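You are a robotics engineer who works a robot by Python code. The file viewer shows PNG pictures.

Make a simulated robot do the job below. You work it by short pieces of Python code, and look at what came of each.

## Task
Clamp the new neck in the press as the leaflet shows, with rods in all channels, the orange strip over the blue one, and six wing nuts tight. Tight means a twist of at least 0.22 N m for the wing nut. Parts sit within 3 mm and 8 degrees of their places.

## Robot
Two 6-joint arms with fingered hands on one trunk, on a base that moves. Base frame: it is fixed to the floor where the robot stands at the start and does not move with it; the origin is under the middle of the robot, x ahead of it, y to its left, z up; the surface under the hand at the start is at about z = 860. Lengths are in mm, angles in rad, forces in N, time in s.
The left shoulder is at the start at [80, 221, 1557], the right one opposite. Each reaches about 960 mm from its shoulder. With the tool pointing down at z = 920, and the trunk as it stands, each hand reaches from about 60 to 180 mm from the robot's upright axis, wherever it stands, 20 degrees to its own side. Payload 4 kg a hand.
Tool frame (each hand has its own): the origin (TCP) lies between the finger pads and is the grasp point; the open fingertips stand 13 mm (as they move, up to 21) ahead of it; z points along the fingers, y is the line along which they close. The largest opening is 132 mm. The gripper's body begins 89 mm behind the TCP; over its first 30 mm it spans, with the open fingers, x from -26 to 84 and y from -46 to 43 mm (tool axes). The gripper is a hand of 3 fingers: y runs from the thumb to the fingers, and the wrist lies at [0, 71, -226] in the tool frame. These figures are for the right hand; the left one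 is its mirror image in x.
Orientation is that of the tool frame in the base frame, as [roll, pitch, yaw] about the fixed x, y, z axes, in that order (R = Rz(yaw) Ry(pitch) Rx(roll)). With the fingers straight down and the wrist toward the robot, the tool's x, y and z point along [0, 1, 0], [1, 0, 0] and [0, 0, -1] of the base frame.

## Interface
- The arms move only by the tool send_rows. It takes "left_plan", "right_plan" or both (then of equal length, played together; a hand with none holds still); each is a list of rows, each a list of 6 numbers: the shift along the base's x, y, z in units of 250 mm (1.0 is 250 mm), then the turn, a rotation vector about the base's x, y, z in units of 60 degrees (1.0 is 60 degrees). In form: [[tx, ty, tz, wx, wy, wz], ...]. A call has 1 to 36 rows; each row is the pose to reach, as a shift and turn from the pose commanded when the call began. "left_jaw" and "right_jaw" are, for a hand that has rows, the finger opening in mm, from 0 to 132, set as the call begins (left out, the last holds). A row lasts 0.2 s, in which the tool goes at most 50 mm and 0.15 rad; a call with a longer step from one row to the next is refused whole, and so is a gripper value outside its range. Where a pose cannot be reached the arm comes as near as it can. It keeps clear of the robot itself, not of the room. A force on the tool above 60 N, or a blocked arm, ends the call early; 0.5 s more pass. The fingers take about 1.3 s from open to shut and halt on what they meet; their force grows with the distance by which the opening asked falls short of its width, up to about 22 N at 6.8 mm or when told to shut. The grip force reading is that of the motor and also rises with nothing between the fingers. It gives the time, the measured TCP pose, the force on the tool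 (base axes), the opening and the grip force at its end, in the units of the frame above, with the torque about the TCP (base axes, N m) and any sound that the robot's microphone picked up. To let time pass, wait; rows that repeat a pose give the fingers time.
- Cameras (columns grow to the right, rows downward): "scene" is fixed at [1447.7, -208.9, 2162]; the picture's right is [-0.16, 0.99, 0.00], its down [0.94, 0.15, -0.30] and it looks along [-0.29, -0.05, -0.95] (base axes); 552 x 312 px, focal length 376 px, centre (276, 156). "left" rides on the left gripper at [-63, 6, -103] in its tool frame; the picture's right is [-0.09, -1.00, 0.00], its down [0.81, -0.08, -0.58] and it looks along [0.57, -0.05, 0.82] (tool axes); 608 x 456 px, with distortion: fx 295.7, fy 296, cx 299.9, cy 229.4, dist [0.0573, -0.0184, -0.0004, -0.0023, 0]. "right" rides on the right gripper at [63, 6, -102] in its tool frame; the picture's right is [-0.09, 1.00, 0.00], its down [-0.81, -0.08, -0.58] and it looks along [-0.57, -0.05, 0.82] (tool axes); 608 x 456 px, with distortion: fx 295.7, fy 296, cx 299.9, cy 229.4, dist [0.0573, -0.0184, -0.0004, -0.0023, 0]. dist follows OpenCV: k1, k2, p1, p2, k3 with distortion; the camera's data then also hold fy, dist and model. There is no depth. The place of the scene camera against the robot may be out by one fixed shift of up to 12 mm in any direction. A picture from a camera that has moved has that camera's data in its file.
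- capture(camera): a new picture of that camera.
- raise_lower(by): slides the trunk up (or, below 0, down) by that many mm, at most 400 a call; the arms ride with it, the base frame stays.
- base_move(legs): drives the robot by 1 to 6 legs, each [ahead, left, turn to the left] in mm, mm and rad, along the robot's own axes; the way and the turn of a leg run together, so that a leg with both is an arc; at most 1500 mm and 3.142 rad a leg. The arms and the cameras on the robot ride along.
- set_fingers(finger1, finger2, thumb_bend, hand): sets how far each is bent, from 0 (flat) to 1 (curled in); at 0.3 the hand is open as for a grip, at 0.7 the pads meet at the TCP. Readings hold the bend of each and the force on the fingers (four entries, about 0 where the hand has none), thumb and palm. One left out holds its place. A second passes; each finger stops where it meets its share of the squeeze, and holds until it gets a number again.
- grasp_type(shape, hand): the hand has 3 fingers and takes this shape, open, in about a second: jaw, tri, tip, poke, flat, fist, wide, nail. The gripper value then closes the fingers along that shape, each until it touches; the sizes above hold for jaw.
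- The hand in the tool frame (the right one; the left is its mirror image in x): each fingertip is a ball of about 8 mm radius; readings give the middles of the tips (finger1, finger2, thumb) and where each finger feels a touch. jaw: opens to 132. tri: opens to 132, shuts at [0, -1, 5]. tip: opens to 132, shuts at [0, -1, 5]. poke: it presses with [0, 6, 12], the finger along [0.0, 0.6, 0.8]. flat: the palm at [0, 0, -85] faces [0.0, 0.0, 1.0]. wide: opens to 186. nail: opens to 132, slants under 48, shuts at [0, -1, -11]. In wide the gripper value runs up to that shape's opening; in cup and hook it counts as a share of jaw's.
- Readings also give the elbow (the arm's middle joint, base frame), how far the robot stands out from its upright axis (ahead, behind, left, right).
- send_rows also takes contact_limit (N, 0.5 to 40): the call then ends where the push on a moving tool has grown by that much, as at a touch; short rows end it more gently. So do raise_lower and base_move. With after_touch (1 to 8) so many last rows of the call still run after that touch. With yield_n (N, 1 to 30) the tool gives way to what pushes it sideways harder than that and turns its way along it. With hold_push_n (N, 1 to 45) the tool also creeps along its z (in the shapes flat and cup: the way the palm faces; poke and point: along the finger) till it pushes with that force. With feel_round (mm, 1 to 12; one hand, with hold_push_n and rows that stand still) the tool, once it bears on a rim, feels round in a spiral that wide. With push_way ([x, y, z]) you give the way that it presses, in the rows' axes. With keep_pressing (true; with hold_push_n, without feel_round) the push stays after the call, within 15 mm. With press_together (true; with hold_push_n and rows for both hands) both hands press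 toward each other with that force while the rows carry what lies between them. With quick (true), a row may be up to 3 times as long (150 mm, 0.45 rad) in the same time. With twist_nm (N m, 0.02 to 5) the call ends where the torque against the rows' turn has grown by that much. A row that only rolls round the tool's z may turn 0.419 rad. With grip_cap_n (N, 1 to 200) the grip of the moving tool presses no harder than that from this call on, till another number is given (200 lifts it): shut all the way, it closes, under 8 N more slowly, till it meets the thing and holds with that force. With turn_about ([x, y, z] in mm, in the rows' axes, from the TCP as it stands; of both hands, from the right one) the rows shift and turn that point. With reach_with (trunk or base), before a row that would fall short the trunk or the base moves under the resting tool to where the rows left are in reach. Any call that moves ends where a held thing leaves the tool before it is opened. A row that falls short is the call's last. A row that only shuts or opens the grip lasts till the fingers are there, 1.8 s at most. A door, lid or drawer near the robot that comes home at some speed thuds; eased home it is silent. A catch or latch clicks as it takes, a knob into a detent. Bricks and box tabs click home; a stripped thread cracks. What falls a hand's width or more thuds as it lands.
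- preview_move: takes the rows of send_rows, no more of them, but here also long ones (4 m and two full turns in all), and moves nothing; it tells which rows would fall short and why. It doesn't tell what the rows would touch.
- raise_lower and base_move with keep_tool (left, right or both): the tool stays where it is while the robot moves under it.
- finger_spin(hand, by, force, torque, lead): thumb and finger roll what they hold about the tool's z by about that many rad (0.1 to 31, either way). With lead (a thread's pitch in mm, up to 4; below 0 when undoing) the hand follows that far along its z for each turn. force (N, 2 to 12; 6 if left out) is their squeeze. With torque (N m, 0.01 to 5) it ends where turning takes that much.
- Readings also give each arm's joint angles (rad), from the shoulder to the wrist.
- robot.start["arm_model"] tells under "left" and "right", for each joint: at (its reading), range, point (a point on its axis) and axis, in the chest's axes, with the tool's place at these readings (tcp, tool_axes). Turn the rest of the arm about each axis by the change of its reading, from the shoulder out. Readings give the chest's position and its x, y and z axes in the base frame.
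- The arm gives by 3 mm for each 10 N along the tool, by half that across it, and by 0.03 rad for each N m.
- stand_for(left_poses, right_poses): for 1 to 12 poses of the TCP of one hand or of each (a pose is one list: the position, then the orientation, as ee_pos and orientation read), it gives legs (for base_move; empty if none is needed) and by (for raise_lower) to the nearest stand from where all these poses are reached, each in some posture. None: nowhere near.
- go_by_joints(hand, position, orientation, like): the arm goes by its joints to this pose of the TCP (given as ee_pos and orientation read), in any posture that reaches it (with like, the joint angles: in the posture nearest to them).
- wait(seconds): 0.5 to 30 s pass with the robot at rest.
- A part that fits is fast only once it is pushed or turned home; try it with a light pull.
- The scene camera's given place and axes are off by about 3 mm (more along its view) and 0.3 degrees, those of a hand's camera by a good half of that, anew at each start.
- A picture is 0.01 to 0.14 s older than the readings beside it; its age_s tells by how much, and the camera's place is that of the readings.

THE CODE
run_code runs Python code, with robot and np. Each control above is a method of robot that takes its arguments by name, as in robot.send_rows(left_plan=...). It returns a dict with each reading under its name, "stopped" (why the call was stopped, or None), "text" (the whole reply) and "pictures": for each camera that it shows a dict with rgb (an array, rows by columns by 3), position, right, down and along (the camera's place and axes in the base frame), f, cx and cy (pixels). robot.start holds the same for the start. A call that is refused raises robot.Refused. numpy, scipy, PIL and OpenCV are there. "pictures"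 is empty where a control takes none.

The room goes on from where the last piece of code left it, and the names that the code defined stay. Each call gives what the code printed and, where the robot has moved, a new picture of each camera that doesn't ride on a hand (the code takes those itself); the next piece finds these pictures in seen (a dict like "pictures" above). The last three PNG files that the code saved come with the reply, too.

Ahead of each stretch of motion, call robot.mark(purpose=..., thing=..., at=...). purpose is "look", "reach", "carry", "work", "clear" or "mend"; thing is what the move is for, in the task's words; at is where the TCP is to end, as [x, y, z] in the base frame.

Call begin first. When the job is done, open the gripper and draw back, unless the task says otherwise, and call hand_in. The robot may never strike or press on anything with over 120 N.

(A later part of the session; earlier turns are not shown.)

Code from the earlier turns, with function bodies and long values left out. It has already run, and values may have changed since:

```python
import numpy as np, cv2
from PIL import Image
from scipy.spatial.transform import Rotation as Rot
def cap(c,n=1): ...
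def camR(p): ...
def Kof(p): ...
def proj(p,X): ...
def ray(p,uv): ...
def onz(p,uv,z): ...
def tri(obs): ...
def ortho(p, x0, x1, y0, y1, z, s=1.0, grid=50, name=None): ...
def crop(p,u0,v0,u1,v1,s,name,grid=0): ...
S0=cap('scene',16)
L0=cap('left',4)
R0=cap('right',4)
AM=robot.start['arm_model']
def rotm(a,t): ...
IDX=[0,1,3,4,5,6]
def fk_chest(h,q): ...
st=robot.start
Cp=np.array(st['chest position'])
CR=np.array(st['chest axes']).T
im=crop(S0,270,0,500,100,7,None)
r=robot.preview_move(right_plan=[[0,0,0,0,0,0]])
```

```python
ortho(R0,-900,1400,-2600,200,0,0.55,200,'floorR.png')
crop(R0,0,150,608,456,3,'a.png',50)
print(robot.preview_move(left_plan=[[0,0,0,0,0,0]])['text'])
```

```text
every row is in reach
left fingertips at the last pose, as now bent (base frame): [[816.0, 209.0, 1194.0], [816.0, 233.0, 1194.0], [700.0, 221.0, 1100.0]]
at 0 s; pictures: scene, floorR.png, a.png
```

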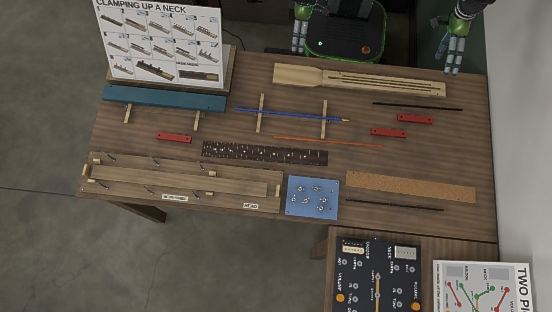

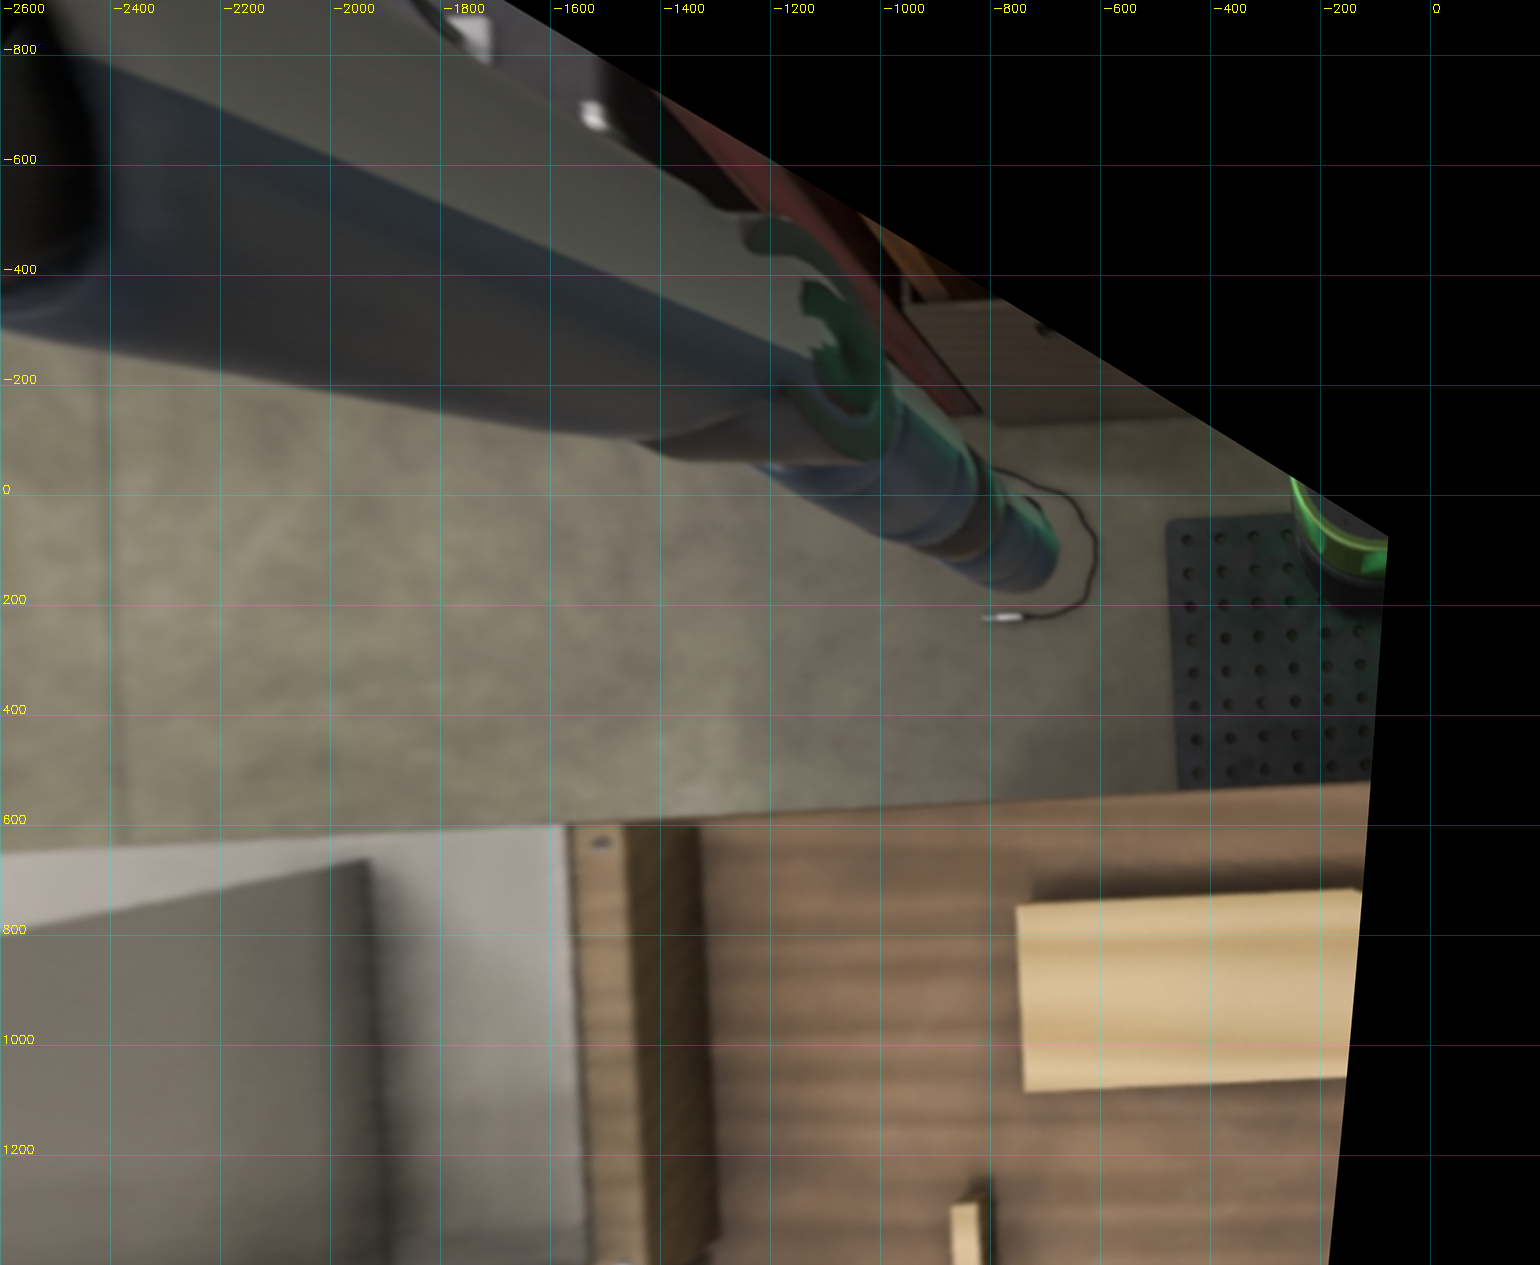

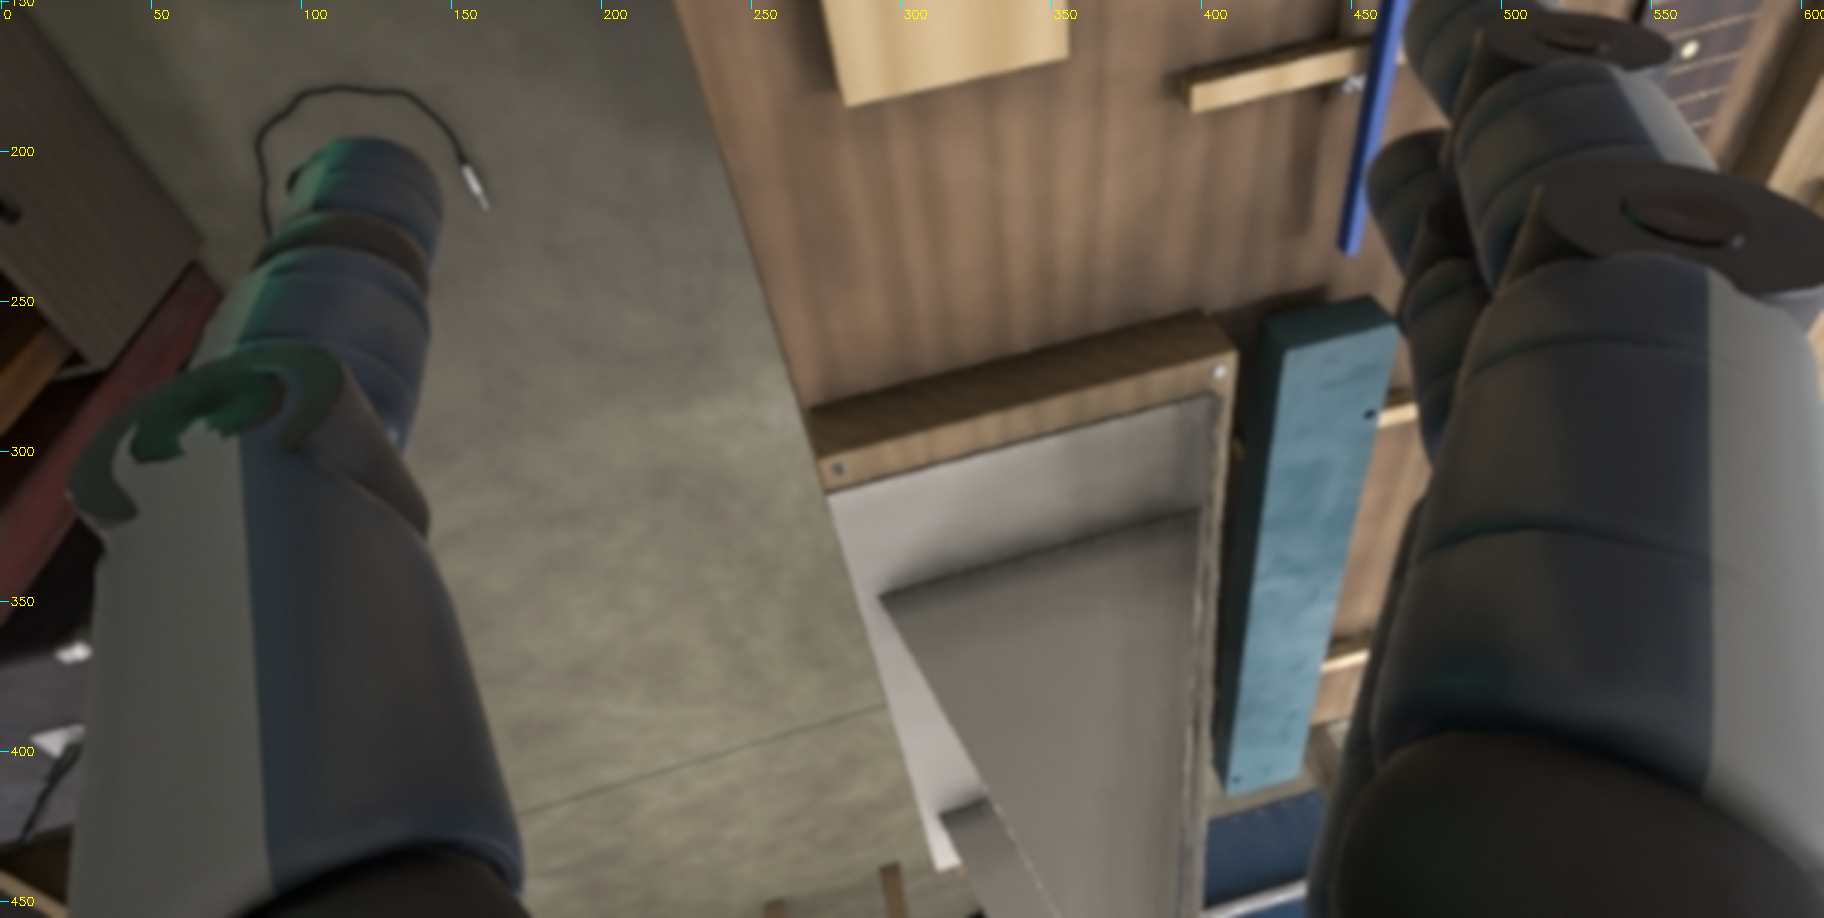

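```python
from scipy.optimize import least_squares
_Cp=Cp.copy();_CR=CR.copy()
MOD={}
for h in ['left','right']:
    m=AM[h]
    MOD[h]=dict(pt=np.array([_CR@np.array(m['point'][i])+_Cp-[0,0,1557] for i in IDX]),
                ax=np.array([_CR@np.array(m['axis'][i])/np.linalg.norm(m['axis'][i]) for i in IDX]),
                at=np.array([m['at'][i] for i in IDX]),rg=np.array([m['range'][i] for i in IDX]),
                tcp=_CR@np.array(m['tcp'])+_Cp-[0,0,1557],T=Rot.from_matrix(_CR@np.array(m['tool_axes']).T).as_matrix())
def rod(a,t):
    K=np.array([[0,-a[2],a[1]],[a[2],0,-a[0]],[-a[1],a[0],0]]);return np.eye(3)+np.sin(t)*K+(1-np.cos(t))*K@K
def fk(h,q):
    m=MOD[h];R=np.eye(3);t=np.zeros(3);pts=[];axs=[]
    for i in range(6):
        p=m['pt'][i];a=m['ax'][i]
        pts.append(R@p+t);axs.append(R@a)
        Ri=rod(a,q[i]-m['at'][i]);t=R@(p-Ri@p)+t;R=R@Ri
    return R@m['tcp']+t,R@m['T'],np.array(pts),np.array(axs)
def Rz(a): return rod([0,0,1.],a)
def ik_local(h,p,R,q0,it=60):
    q=np.array(q0,float);rg=MOD[h]['rg']
    for k in range(it):
        pp,RR,pts,axs=fk(h,q)
        e=np.r_[(p-pp)/300,Rot.from_matrix(R@RR.T).as_rotvec()]
        if np.linalg.norm(e)<1e-4:break
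        J=np.vstack([np.cross(axs,pp-pts).T/300,axs.T])
        dq=np.linalg.solve(J.T@J+1e-3*np.eye(6),J.T@e)
        n=np.abs(dq).max()
        if n>.5:dq*=.5/n
        q=np.clip(q+dq,rg[:,0],rg[:,1])
    return q,np.linalg.norm(e[:3])*300,np.linalg.norm(e[3:]),pts
def ik(h,stand,p,R,q0=None):
    # stand = x,y,heading,chest z
    B=Rz(stand[2]);o=np.array([stand[0],stand[1],stand[3]])
    pl=B.T@(np.array(p,float)-o);Rl=B.T@R
    rg=MOD[h]['rg'];out=[]
    seeds=[q0] if q0 is not None else [[0,.8,.9,a,b,c] for a,b in [(0,-1.),(1.,-1),(-1.,-1),(2.5,1),(-2.5,1)] for c in (-2.3,0,2.3)]
    for s in seeds:
        s=np.array(s,float)
        if q0 is None:
            d=pl[:2]-MOD[h]['pt'][0][:2];s[0]=np.clip(np.arctan2(d[1],d[0])*MOD[h]['ax'][0][2],-1.8,1.8)
        q,ep,er,pts=ik_local(h,pl,Rl,s)
        if q0 is not None or (ep<1 and er<.005 and not any(np.abs(q-o_['q']).max()<.05 for o_ in out)):
            out.append(dict(q=q,ep=ep,er=er,marg=np.min(np.r_[q-rg[:,0],rg[:,1]-q]),pts=pts@B.T+o))
    return out
def down(yaw,tilt=0,tilt2=0):
    # tool z down, tool y along heading 'yaw' (rad); tilt about tool x, tilt2 about tool y
    y=np.array([np.cos(yaw),np.sin(yaw),0]);z=np.array([0,0,-1.]);x=np.cross(y,z)
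    return np.c_[x,y,z]@rod([1.,0,0],tilt)@rod([0,1.,0],tilt2)
def show(h,stand,p,yaw,name=''):
    s=ik(h,stand,p,down(yaw))
    print(name,h,np.round(p),'yaw',round(np.degrees(yaw)),'' if s else 'NONE')
    for o in s: print('     q',o['q'].round(2),'marg %.2f'%o['marg'],'elbow',o['pts'][2].round())
# heights by two views
print('caul hole',tri([(S0,proj(S0,[895,-558,860])),(R0,(1370/3,150+413/3))]))
print('blue end',tri([(S0,proj(S0,[884,-458,860])),(R0,(1350/3,150+253/3))]))
print('head corner',tri([(S0,proj(S0,[755,-337,860])),(R0,(711/2,338/2))]))
print('orange end',tri([(S0,proj(S0,[973,-293,860])),(R0,(1076/2,190/2))]))
print('bar hole',tri([(S0,proj(S0,[814,270,860])),(L0,(791/2,318/2))]))
print('cork hole',tri([(S0,proj(S0,[1100,383,860])),(L0,(498/2,339/2))]))
print('blue thing floor',onz(R0,[(405,425),(435,412)],0))
for yaw in (0,np.pi):
  for z in (1300,1400,1500):
    print(z);show('right',(0,0,0,z),(690,-10,875),yaw+.04)
```

```text
caul hole (array([ 914.69199002, -542.75743279,  893.97987228]), [array([1.3, 1.5]), array([-1.8,  4.4])])
blue end (array([ 895.72861129, -448.13287954,  876.33598909]), [array([1.5, 1.4]), array([-2. ,  5.1])])
head corner (array([ 760.49952213, -329.65881054,  862.59214518]), [array([1.6, 1.2]), array([-1.8,  6.6])])
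orange end (array([ 975.70851299, -283.4970696 ,  861.50114359]), [array([2.4, 0.9]), array([-3.6,  9.3])])
bar hole (array([817.60064732, 278.20862539, 871.33656038]), [array([3.4, 0. ]), array([ 3.9, -9.2])])
cork hole (array([1097.81870522,  393.99777952,  862.67461099]), [array([ 3.5, -0.3]), array([ 1.3, -5.7])])
blue thing floor [[ 1633.38143025 -3618.47732024     0.        ]
 [ 1937.8465877  -3504.29758397     0.        ]]
1300
 right [690 -10 875] yaw 2 NONE
1400
 right [690 -10 875] yaw 2 NONE
1500
 right [690 -10 875] yaw 2 NONE
1300
 right [690 -10 875] yaw 182 
     q [-0.37  0.61  1.33 -0.22 -1.27 -2.82] marg 0.18 elbow [ 309. -133. 1013.]
1400
 right [690 -10 875] yaw 182 
     q [-0.37  0.57  1.1  -0.25 -1.01 -2.75] marg 0.25 elbow [ 298. -137. 1104.]
1500
 right [690 -10 875] yaw 182 
     q [-0.37  0.65  0.67 -0.34 -0.67 -2.62] marg 0.39 elbow [ 320. -129. 1224.]
     q [-0.37  0.65  0.67  2.8   0.67  0.53] marg 0.06 elbow [ 320. -129. 1224.]
at 0 s; pictures: none, as the robot has not moved
```

```python
a=ortho(S0,600,1250,0,500,865,1.3,50);b=ortho(L0,600,1250,0,500,865,1.3,50)
Image.fromarray(np.hstack([a,b])).save('a.png')
a=ortho(S0,600,1150,-650,-130,865,1.4,50);b=ortho(R0,600,1150,-650,-130,865,1.4,50)
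Image.fromarray(np.hstack([a,b])).save('b.png')
```

```text
at 0 s; pictures: a.png, b.png
```

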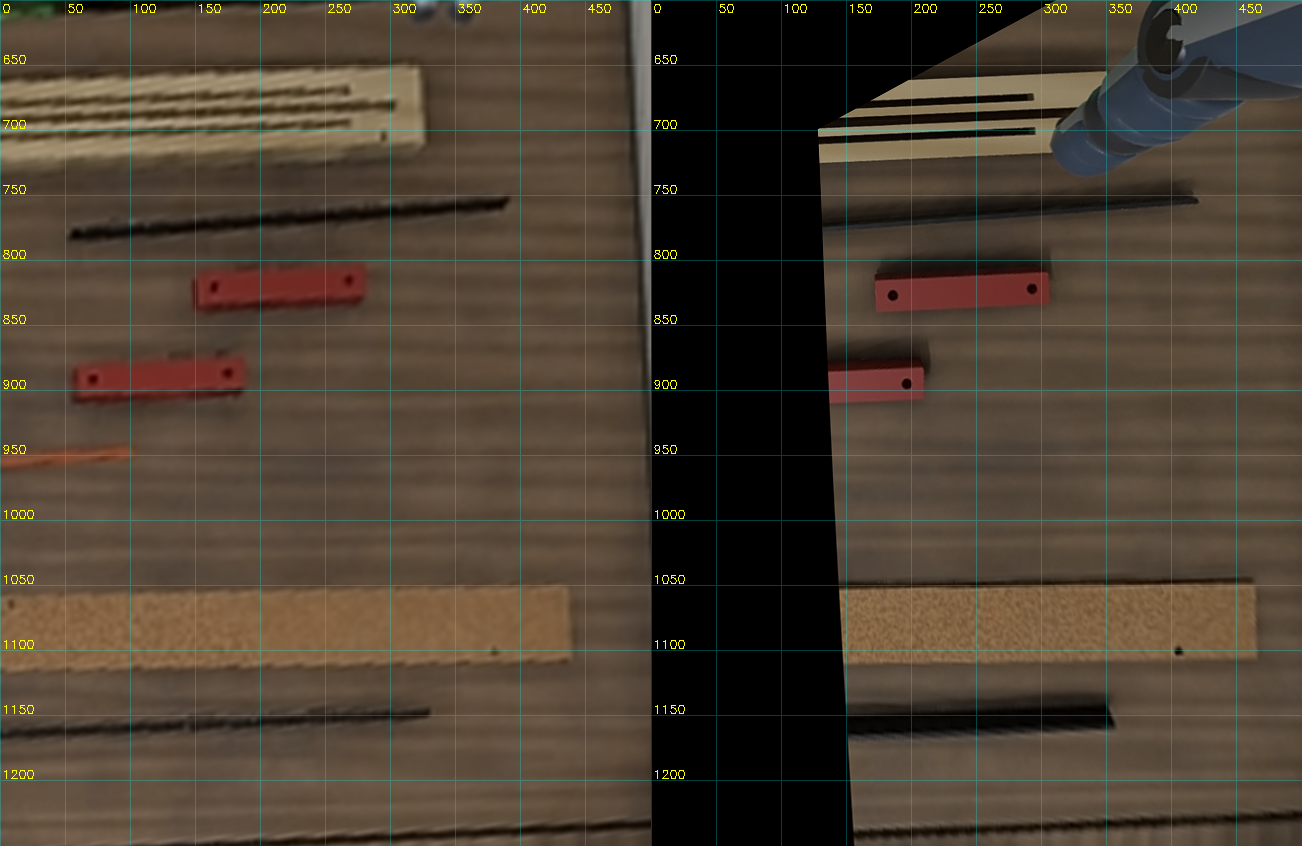

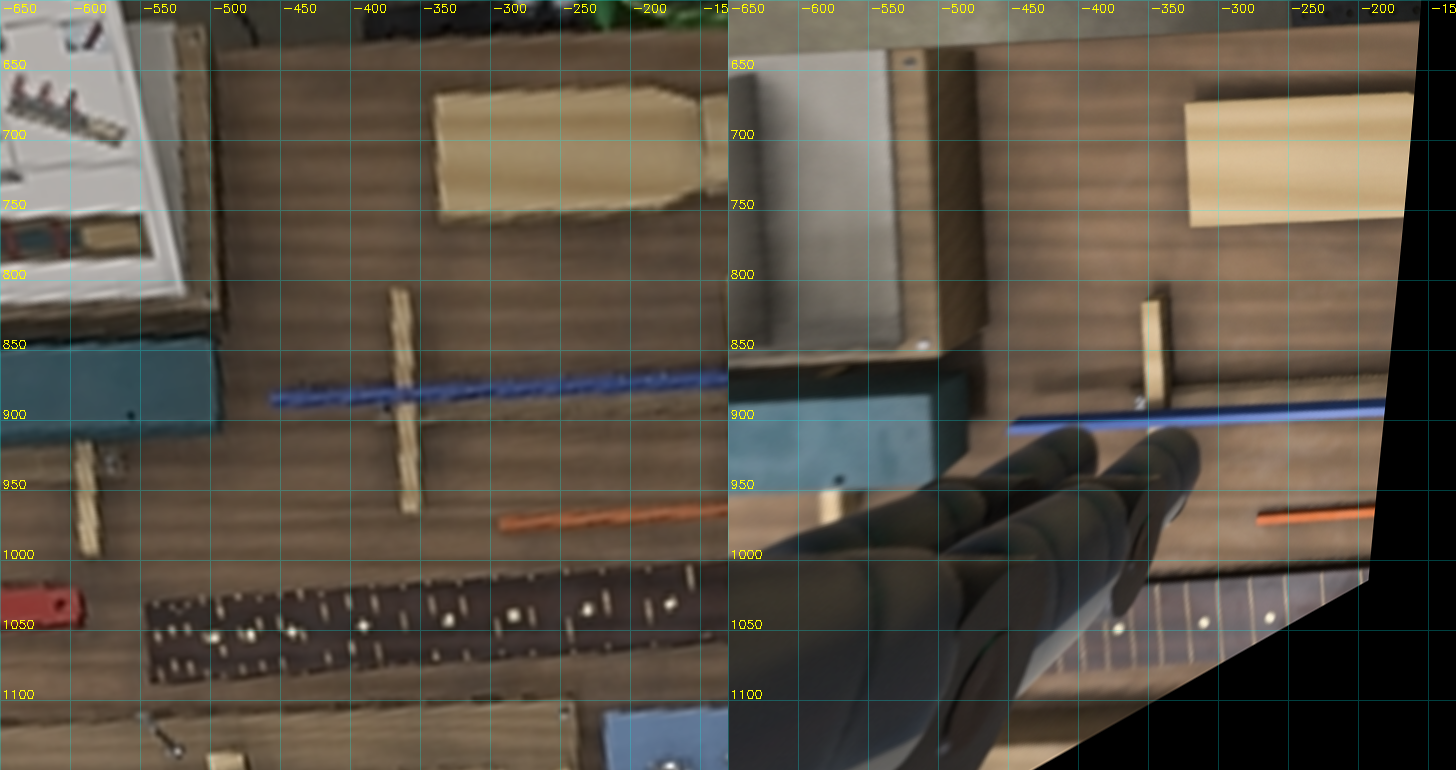

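```python
def oa(p,c,r): return proj(p,[600+r/1.3,c/1.3,865])
def ob(p,c,r): return proj(p,[600+r/1.4,-650+c/1.4,865])
cor=[(oa(S0,*a),L0,oa(L0,b[0]-650,b[1])) for a,b in [((214,287),(892,295)),((349,280),(1032,289)),((227,373),(906,383)),((494,652),(1178,650)),((569,585),(1254,583)),((571,660),(1257,658))]]
cor+=[(ob(S0,*a),R0,ob(R0,b[0]-728,b[1])) for a,b in [((364,626),(1118,629)),((448,620),(1204,622)),((514,615),(1270,618)),((131,415),(839,480)),((434,96),(1185,103)),((440,215),(1190,226))]]
def tipsW(r,h): return np.array(r[h+'_ee_pos'])+np.array(r[h+'_fingertips'])@Rot.from_euler('xyz',r[h+'_orientation']).as_matrix().T
tr=tipsW(st,'right');tl=tipsW(st,'left')
known=[(tr[1],(168,350)),(tr[0],(214,355)),(tl[0],(1234,505)),(tl[1],(1290,515)),(tl[2],(1172,398))]
S0raw=dict(S0)
def adj(p,v):
    q=dict(p);q['position']=p['position']+v[:3];R=Rot.from_rotvec(v[3:6]).as_matrix()
    for k in('right','down','along'):q[k]=R@p[k]
    return q
def res(v):
    s=adj(S0raw,v);o=[]
    for a,p,b in cor:
        X,_=tri([(s,a),(p,b)]);d=ray(p,b)[0];X=p['position']+d*((X-p['position'])@d);o+=list((proj(s,X)-a)/.5)
    for X,(c,r) in known:o+=list((proj(s,X)-[c/7+270-.5,r/7-.5])/.8)
    return np.r_[o,v[:3]/8,v[3:]/.006]
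f=least_squares(res,np.zeros(6),x_scale=[1,1,1,.001,.001,.001]);SV=f.x;print(SV.round(4),f.fun.round(1))
S0=adj(S0raw,SV)
for a,p,b in cor: print(tri([(S0,a),(p,b)])[0].round(1))
def scap(n=8): return adj(cap('scene',n),SV)
ortho(S0,1050,1350,-1000,50,885,1.7,50,'a.png')
ortho(S0,600,1100,-520,500,875,1.7,50,'b.png')
```

```text
[2.0131e+00 6.2986e+00 5.6161e+00 1.1100e-02 6.0000e-04 2.0000e-04] [ 0.3  0.1  0.4  0.   0.5  0.1 -0.1  0.  -0.3  0.1  0.2 -0.  -0.4 -0.2
  0.1  0.   0.   0.   0.1  0.1  0.1  0.1 -0.2 -0.1 -0.3  0.3  0.   0.7
 -0.7  0.4  0.1 -0.5  0.3 -1.1  0.3  0.8  0.7  1.8  0.1  0. ]
[822.7 185.  876.5]
[817.6 288.5 878.4]
[888.5 195.3 876. ]
[1099.5  406.   865.5]
[1047.6  464.1  866. ]
[1105.5  466.3  865.5]
[1047.5 -370.1  866.3]
[1043.1 -309.7  865.9]
[1039.5 -262.4  866.5]
[ 911.  -527.9  897.9]
[ 672.8 -319.   874.4]
[ 757.7 -314.9  875.1]
at 0 s; pictures: a.png, b.png
```

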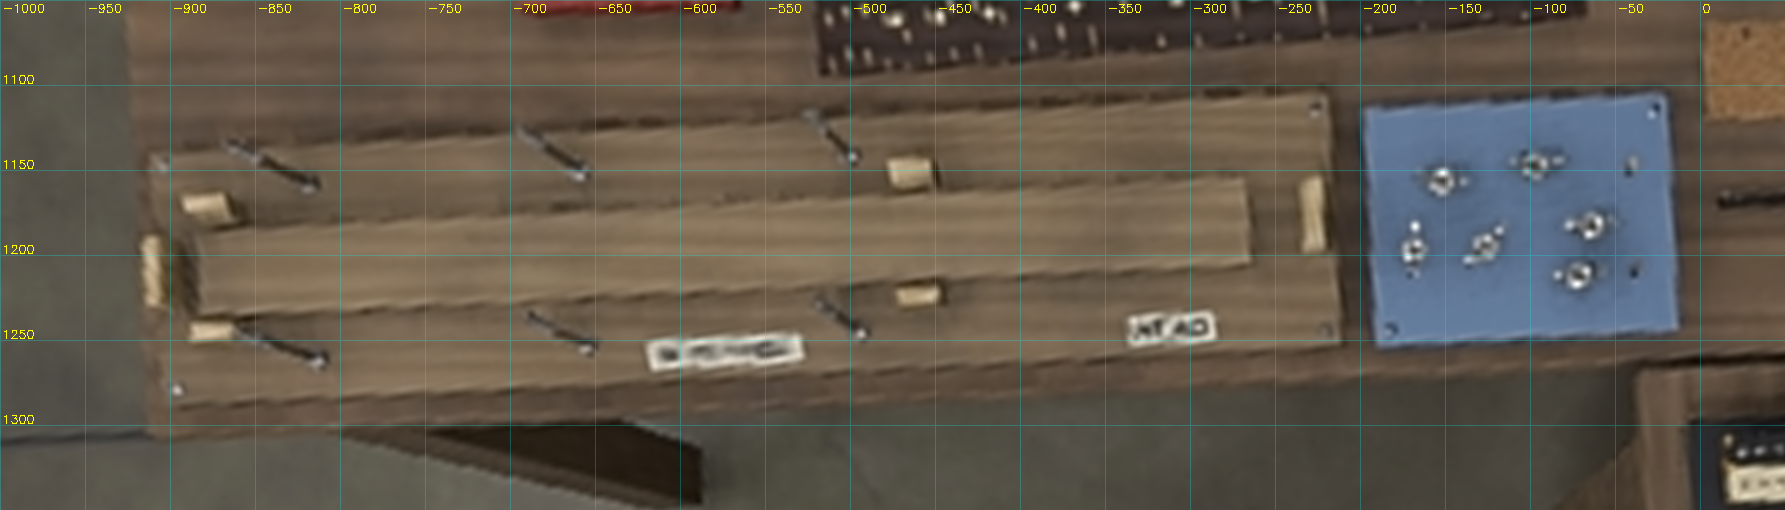

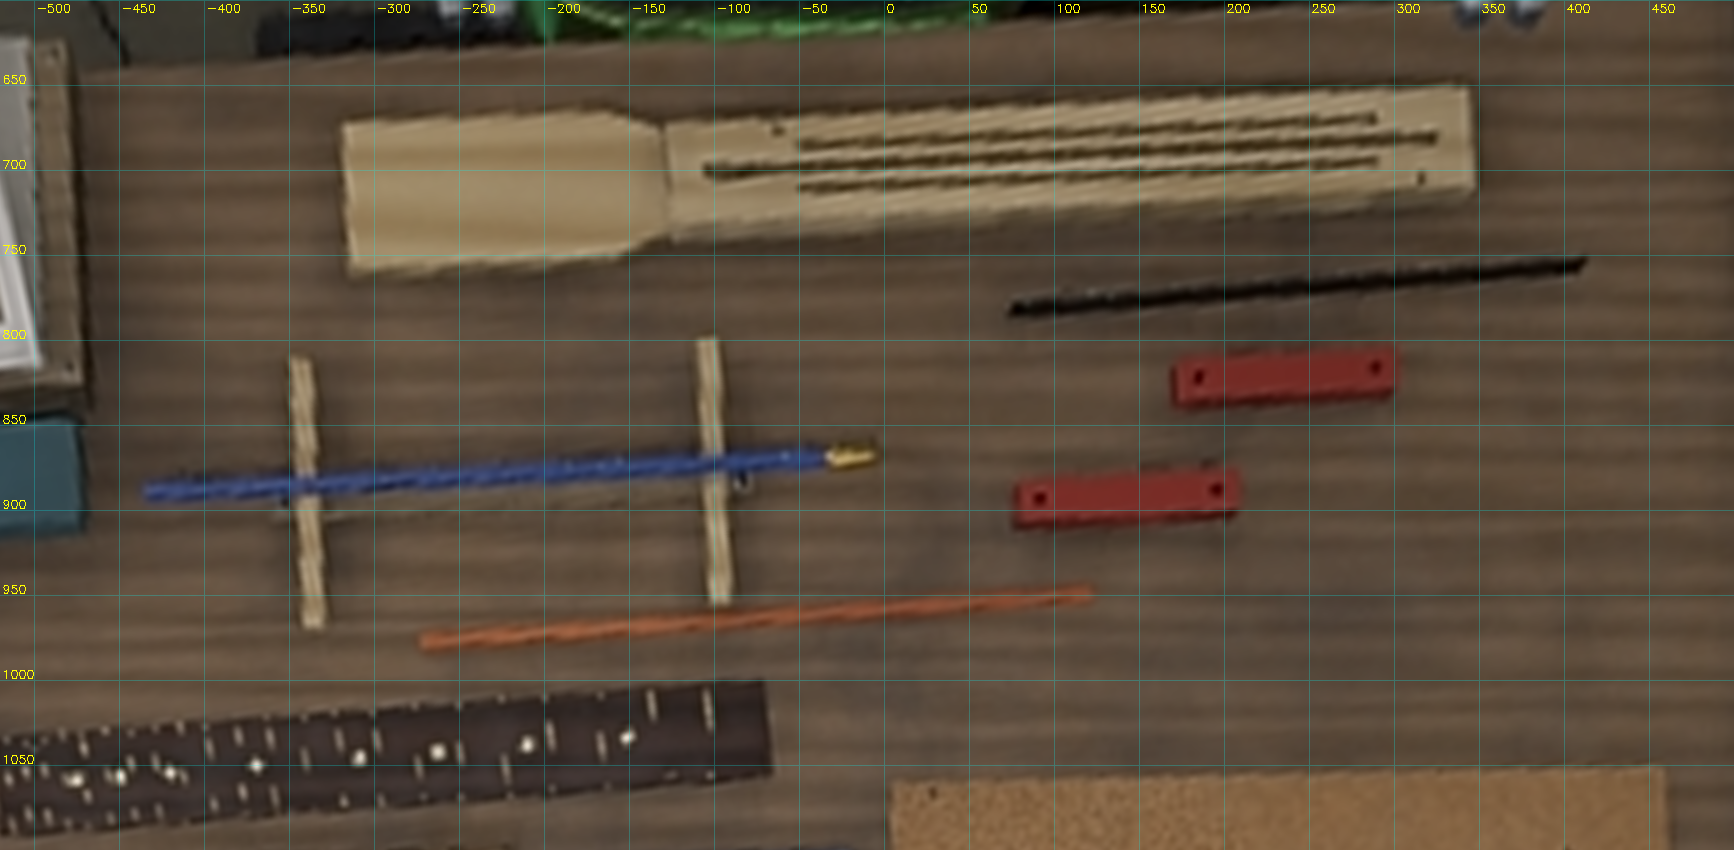

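```python
for nm,uv in [('TR',(220.6,7.6)),('BR',(223,88)),('BL',(113,77))]:
    print(nm,[onz(S0,uv,z).round().tolist() for z in ((1100,1150,1200,1250) if nm=='TR' else (890,900))])
last=dict(st)
LOG=[]
def upd(r):
    global last
    last=dict(last);last.update({k:v for k,v in r.items() if k!='pictures'});LOG.append(last);return r
def pose(h,r=None):
    r=r or last
    return np.array(r[h+'_ee_pos'],float),Rot.from_euler('xyz',r[h+'_orientation']).as_matrix()
def qof(h): return np.array(last[h+'_joint angles'])[IDX]
def stand():
    x,y,a=last['robot x, y, heading'];return (x,y,a,last['chest position'][2])
def yawof(R): return np.arctan2(R[1,1],R[0,1])
def rep(*hs):
    print('t',last['clock'],'stopped',last['stopped'],'| base',last['robot x, y, heading'],'chest',last['chest position'])
    for h in hs:
        p,R=pose(h)
        print(' ',h,p,'yaw %.2f'%np.degrees(yawof(R)),'z',R[:,2].round(3),'F',last[h+'_force'],'T',last[h+'_torque'],'w',last[h+'_width'],'g',last[h+'_finger_force'],'q',qof(h).round(2))
robot.mark(purpose='reach',thing='neck',at=[698,20,875])
r=upd(robot.base_move(legs=[[260,0,0.04]]))
print(r['text'])
```

```text
TR [[630.0, -512.0, 1100.0], [668.0, -497.0, 1150.0], [707.0, -483.0, 1200.0], [745.0, -468.0, 1250.0]]
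BR [[822.0, -491.0, 890.0], [827.0, -489.0, 900.0]]
BL [[844.0, -911.0, 890.0], [849.0, -906.0, 900.0]]
clock: 2.5
left_ee_pos: [1006.4, 258.1, 1151.8]
left_orientation: [2.455, 0.001, 1.612]
left_force: [0.6, 0.1, 0.0]
left_torque: [-0.02, 0.01, 0.0]
left_width: 131.9
left_finger_force: 0.2
left_shape: jaw
left_bend: [0.3, 0.3, 0.3]
left_finger forces: [0.0, 0.0, 0.1, 0.1, 0.2, 0.0]
left_fingertips: [[-12.3, 74.0, 6.2], [12.3, 74.2, 4.8], [-0.2, -75.8, 3.1]]
left_joint angles: [0.0, 0.63, 0.0, 1.295, 0.0, -1.936, 0.0]
left_elbow: [583.8, 240.5, 1275.8]
right_ee_pos: [949.6, -199.6, 1057.0]
right_orientation: [3.111, 0.003, 1.608]
right_force: [-0.2, -0.4, -0.3]
right_torque: [0.0, -0.03, -0.02]
right_width: 131.9
right_finger_force: 0.0
right_shape: jaw
right_bend: [0.3, 0.3, 0.3]
right_finger forces: [0.1, 0.0, 0.0, 0.1, 0.1, 0.0]
right_fingertips: [[11.1, 74.0, 4.9], [-11.8, 74.2, 4.7], [0.3, -75.2, 3.7]]
right_joint angles: [0.023, 1.033, 0.0, 0.276, -0.012, -1.976, -0.017]
right_elbow: [689.2, -207.1, 1399.2]
trunk travel left (down, up): [-810.0, 30.0]
robot x, y, heading: [257.8, 9.5, 0.04]
stands out: [828.0, 290.0, 292.0, 294.0]
chest position: [262.7, 6.4, 1570.8]
chest axes: [[0.9991, 0.0413, -0.0019], [-0.0413, 0.9991, 0.0001], [0.0019, 0.0, 1.0]]
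at 3 s; pictures: scene
```

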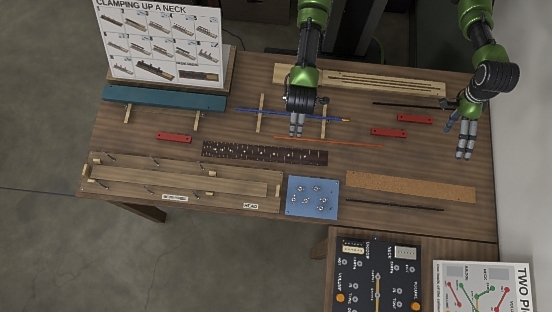

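```python
def stand():
    c=last['chest position'];a=last['chest axes'][0];return (c[0],c[1],np.arctan2(a[1],a[0]),c[2])
PIC={'L0':L0,'R0':R0}
def look(c,key,n=4,s=2,save=True):
    h=c
    p=cap(c,n);p['ee']=pose(h);p['hand']=h;p['rd']=last;PIC[key]=p
    if save: crop(p,0,0,608,456,s,key+'.png',50)
    return p
look('left','L1');look('right','R1')
for h in ['left','right']:
    s=stand();p,R,pts,_=fk(h,qof(h));print(Rz(s[2])@p+[s[0],s[1],s[3]],pose(h)[0],Rot.from_matrix((Rz(s[2])@R)@pose(h)[1].T).as_rotvec())
    print(robot.preview_move(**{h+'_plan':[[0]*6]})['text'],tipsW(last,h))
```

```text
[1007.25184158  257.87677483 1153.73463147] [1006.4  258.1 1151.8] [ 0.00103637 -0.00051959  0.00020601]
every row is in reach
left fingertips at the last pose, as now bent (base frame): [[1066.0, 248.0, 1194.0], [1065.0, 272.0, 1194.0], [950.0, 255.0, 1100.0]] [[1068.01560191  248.37193412 1193.92614789]
 [1066.27006523  272.92206616 1195.11110301]
 [ 949.79900243  255.51585003 1101.35260916]]
[ 950.32122079 -201.7286052  1058.22945213] [ 949.6 -199.6 1057. ] [ 0.00189472 -0.00025356 -0.00255152]
every row is in reach
right fingertips at the last pose, as now bent (base frame): [[1025.0, -186.0, 1052.0], [1026.0, -210.0, 1052.0], [877.0, -204.0, 1048.0]] [[1023.25139888 -185.75890432 1054.33250796]
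 [1024.29679439 -208.63512943 1054.60723092]
 [ 874.58980751 -202.10974441 1051.00064958]]
at 3 s; pictures: scene, L1.png, R1.png
```

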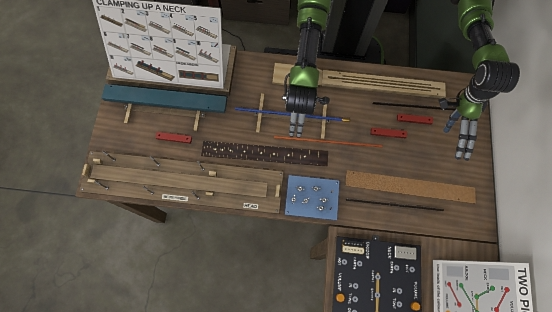

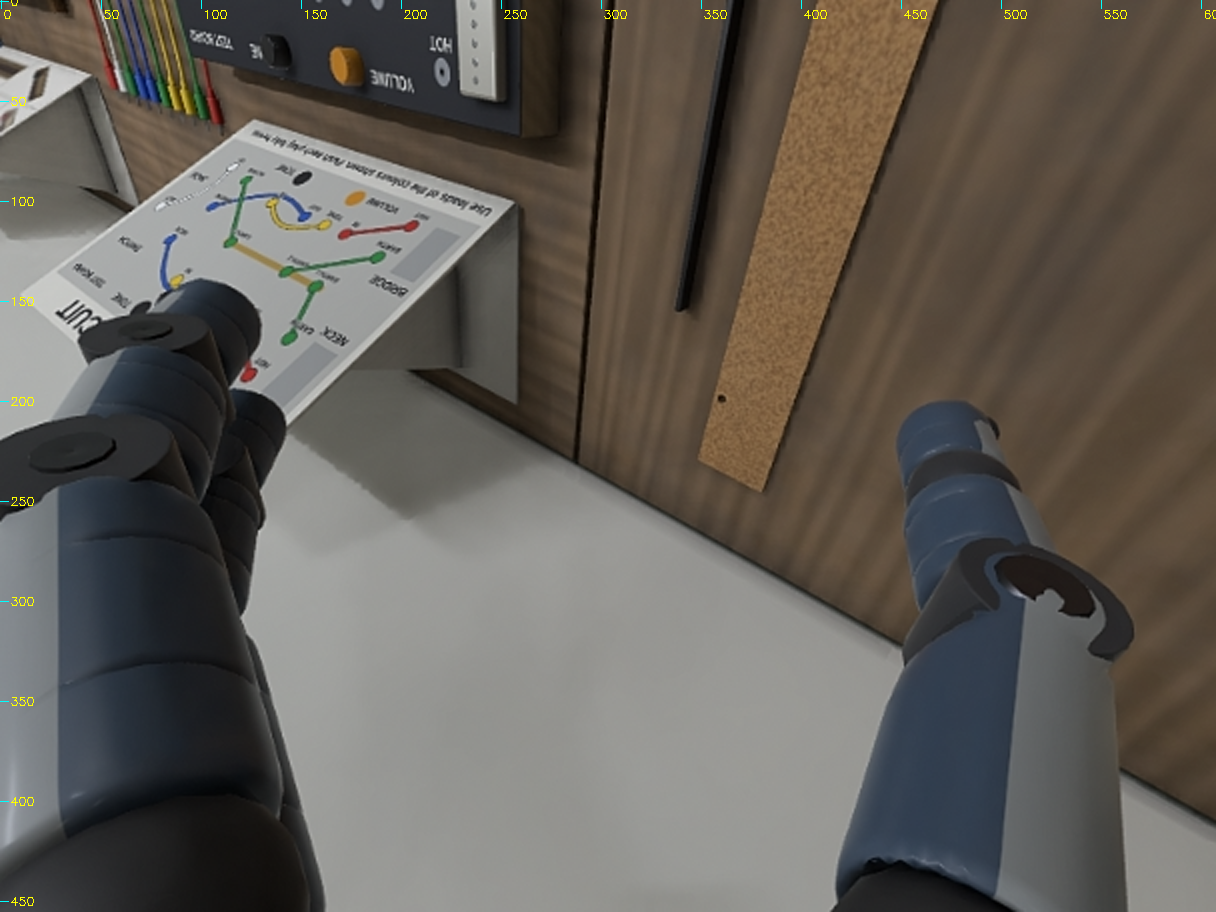

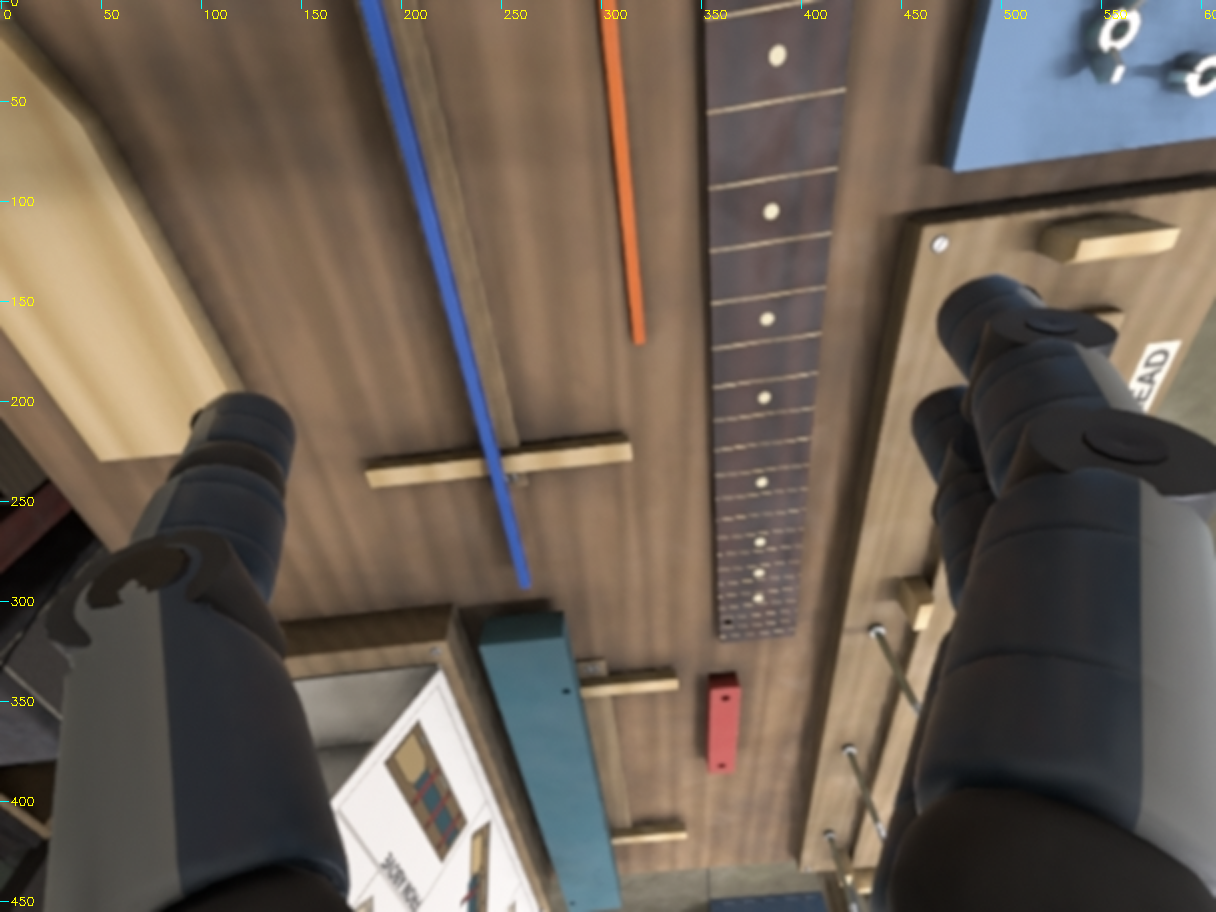

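```python
def gam(im,g=.55): return (255*(im/255.)**g).astype(np.uint8)
a=gam(crop(R0,0,150,130,456,4,None,25));b=gam(crop(PIC['R1'],0,150,130,456,4,None,25))
Image.fromarray(np.hstack([a,b])).save('a.png')
R1=PIC['R1'];L1=PIC['L1']
print(tri([(R0,ob(R0,1118-728,629)),(R1,(764.5/2-.25,397.5/2-.25))]))
print(tri([(R0,ob(R0,1204-728,622)),(R1,(767.5/2-.25,319/2-.25))]))
print(tri([(R0,ob(R0,1270-728,618)),(R1,(771.5/2-.25,211/2-.25))]))
print(tri([(L0,oa(L0,1178-650,650)),(L1,(721.5/2-.25,398.5/2-.25))]))
for X in [(-30,-800,860),(-30,-1200,860),(-30,-1700,860),(-130,-800,860),(-130,-1200,860),(-130,-1700,860),(-30,-1200,1300),(-30,-1700,1300),(-30,-1700,400)]:
    print(X,proj(R0,X).round(),proj(R1,X).round())
```

```text
(array([1049.95398124, -347.48722943,  852.63584876]), [array([ -0.5, -20.7]), array([-0.6, 21.7])])
(array([1044.61790636, -289.60674807,  856.80435309]), [array([  1.5, -19.5]), array([-0.6, 20.2])])
(array([1036.66933015, -236.20446708,  864.03171616]), [array([  7.2, -27.4]), array([-2.8, 28.7])])
(array([1102.80260046,  407.98947178,  862.49681794]), [array([-0. ,  0.1]), array([ 0. , -0.1])])
(-30, -800, 860) [-80. 497.] [ nan 436.]
(-30, -1200, 860) [ 47. 549.] [-34. 501.]
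(-30, -1700, 860) [130. 580.] [ 57. 543.]
(-130, -800, 860) [ nan 507.] [ nan 433.]
(-130, -1200, 860) [  5. 560.] [-68. 502.]
(-130, -1700, 860) [ 99. 590.] [ 30. 545.]
(-30, -1200, 1300) [ nan 440.] [ nan 488.]
(-30, -1700, 1300) [ nan 754.] [ nan 702.]
(-30, -1700, 400) [157. 431.] [117. 410.]
at 3 s; pictures: a.png
```

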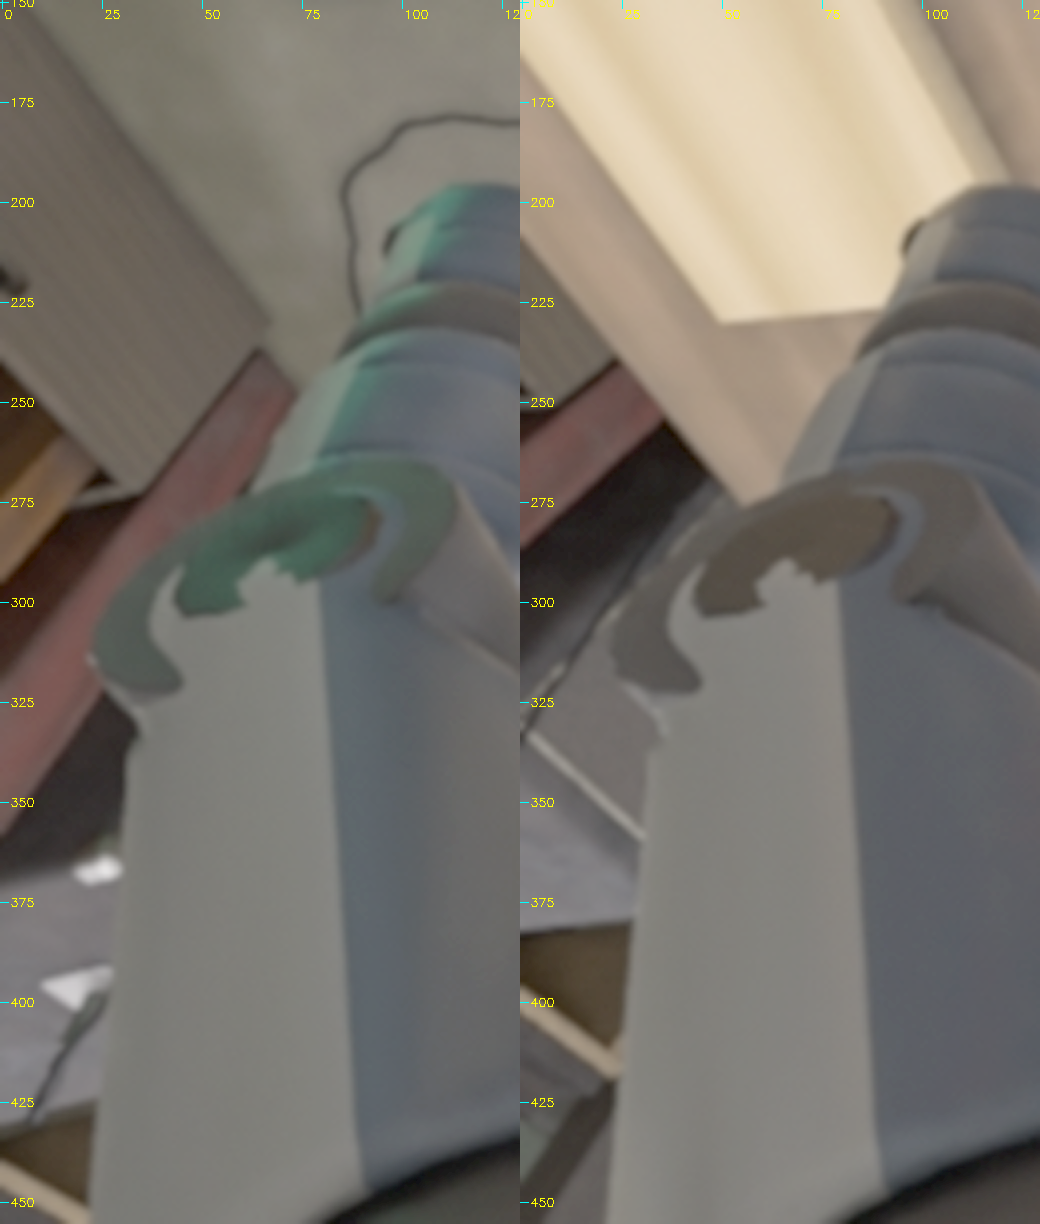

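```python
from scipy.spatial.transform import Slerp
from scipy.ndimage import gaussian_filter1d
D=np.radians
def dn(deg,t1=0,t2=0): return down(D(deg),D(t1),D(t2))
def dense(p0,R0_,wps,blend=25,vmax=45,wmax=.135):
    Ps=[np.array(p0,float)];Qs=[Rot.from_matrix(R0_).as_quat()]
    pa,Ra=np.array(p0,float),R0_
    for p,R in wps:
        p=np.array(p,float);R=Ra if R is None else R
        rv=Rot.from_matrix(R@Ra.T).as_rotvec()
        n=max(2,int(np.ceil(max(np.linalg.norm(p-pa),np.linalg.norm(rv)*vmax/wmax))))
        for s in np.linspace(0,1,n+1)[1:]:
            Ps.append(pa+s*(p-pa));q=(Rot.from_rotvec(rv*s)*Rot.from_matrix(Ra)).as_quat()
            Qs.append(q if q@Qs[-1]>0 else -q)
        pa,Ra=p,R
    A=np.c_[np.array(Ps),np.array(Qs)]
    if blend and len(wps)>1 and len(A)>6:
        sg=min(blend,len(A)/6);k=min(int(4*sg)+1,len(A)-1)
        B=np.vstack([2*A[0]-A[k:0:-1],A,2*A[-1]-A[-2:-k-2:-1]])
        A=gaussian_filter1d(B,sg,axis=0,mode='nearest')[k:k+len(A)]
        A[0]=np.r_[Ps[0],Qs[0]];A[-1]=np.r_[Ps[-1],Qs[-1]]
    P_=A[:,:3];Q=Rot.from_quat(A[:,3:])
    ds=np.maximum(np.linalg.norm(np.diff(P_,axis=0),axis=1)/vmax,(Q[1:]*Q[:-1].inv()).magnitude()/wmax)+1e-9
    return np.r_[0,np.cumsum(ds)],P_,Q
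def nrows(L,ease): return max(1,int(np.ceil(L+(1.5 if ease and L>1.2 else 0))))
def sample(dp,n,ease=True):
    s,P_,Q=dp;L=s[-1]
    w=np.ones(n)
    if ease and n>=3 and L>1.2:
        if n>=5: w[0]=.55;w[-1]=.3;w[-2]=.7
        else: w[0]=.8;w[-1]=.5
    u=np.clip(np.cumsum(w)/w.sum()*L,0,L)
    return [(np.array([np.interp(x,s,P_[:,i]) for i in range(3)]),Slerp(s,Q)(x).as_matrix()) for x in u]
def check(h,poses,q0=None,sd=None,verbose=True):
    q=qof(h) if q0 is None else q0;sd=sd or stand();mm=9;ez=1e9;bad=0;dq=0;allp=[]
    for p,R in poses:
        o=ik(h,sd,p,R,q)[0];dq=max(dq,np.abs(o['q']-q).max());q=o['q'];mm=min(mm,o['marg']);ez=min(ez,o['pts'][2][2]);bad=max(bad,o['ep'],o['er']*300);allp.append(o['pts'])
    if verbose: print('  plan',h,'n',len(poses),'minmarg %.2f maxdq %.2f elbowz %.0f err %.1f'%(mm,dq,ez,bad),'q end',q.round(2),'elbow',o['pts'][2].round())
    return q,mm,bad,allp
def torows(p0,R0_,poses): return [np.r_[(p-p0)/250,Rot.from_matrix(R@R0_.T).as_rotvec()/(np.pi/3)].tolist() for p,R in poses]
def mv(left=None,right=None,dry=False,vmax=45,wmax=.135,blend=25,ease=True,hold=0,n=None,quiet=False,frm=None,**kw):
    W={h:w for h,w in(('left',left),('right',right)) if w is not None}
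    P0={h:(frm[h] if frm and h in frm else pose(h)) for h in W}
    dp={h:dense(*P0[h],W[h],blend,vmax,wmax) for h in W}
    n=n or max(nrows(d[0][-1],ease) for d in dp.values())
    args={};ok=True
    for h in W:
        ps=sample(dp[h],n,ease);ps+=[ps[-1]]*hold
        q,mm,bad,_=check(h,ps,verbose=not quiet);args[h+'_plan']=torows(*P0[h],ps)
        if bad>3: ok=False
    pv=robot.preview_move(**args)['text']
    if not pv.startswith('every row is in reach'): print(pv);ok=False
    if dry: print('dry ok',ok);return
    if not ok: raise RuntimeError('not in reach; nothing moved')
    r=upd(robot.send_rows(**args,**kw))
    extra=[l for l in r['text'].split('\n') if not l.startswith(('left_','right_','clock','trunk','robot x','stands','chest'))]
    if extra: print('  >>',extra)
    if not quiet: rep(*W)
    return r
wr=[((900,-150,1055),dn(45)),((800,-60,1035),dn(115)),((698,20,1000),dn(182.3))]
wl=[((1010,245,1210),dn(-40,-20)),((1020,235,1265),dn(-100)),((1020,225,1300),dn(-150))]
print(dn(0,-20)[:,2],dn(0,20)[:,2])
mv(left=wl,right=wr,dry=True)
```

```text
[ 0.34202014  0.         -0.93969262] [-0.34202014  0.         -0.93969262]
  plan left n 25 minmarg 0.00 maxdq 0.12 elbowz 1295 err 30.4 q end [-0.11  0.91  1.24 -0.36 -1.54 -2.66] elbow [ 652.  209. 1370.]
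  plan right n 25 minmarg 0.00 maxdq 0.15 elbowz 1194 err 54.2 q end [-0.65 -0.06  1.83 -0.43 -1.22 -2.46] elbow [ 364. -202. 1194.]
left hand would fall short: row 2, 3, 4, 5, 6, 7, 8, 9, 10, 11, 12, 13, 14, 15, 16 (row 2: joint 5 at its end (1 is at the shoulder); short by 5.0 mm and 0.052 rad; another posture of the arm reaches the last pose; with reach_with the robot looks for a place from which the rows are in reach)
right hand would fall short: row 2, 3, 4, 5, 6, 7, 8, 9, 10, 11, 12, 13, 14, 15, 16, 17, 18, 19, 20, 21, 22, 23, 24, 25 (row 2: joint 5 at its end (1 is at the shoulder); short by 14.0 mm and 0.14 rad; another posture of the arm reaches the last pose; with reach_with the robot looks for a place from which the rows are in reach)
left fingertips at the last pose, as now bent (base frame): [[949.0, 198.0, 1294.0], [961.0, 177.0, 1294.0], [1084.0, 262.0, 1295.0]]
right fingertips at the last pose, as now bent (base frame): [[627.0, 4.0, 993.0], [626.0, 28.0, 993.0], [775.0, 21.0, 994.0]]
dry ok False
at 3 s; pictures: scene
```

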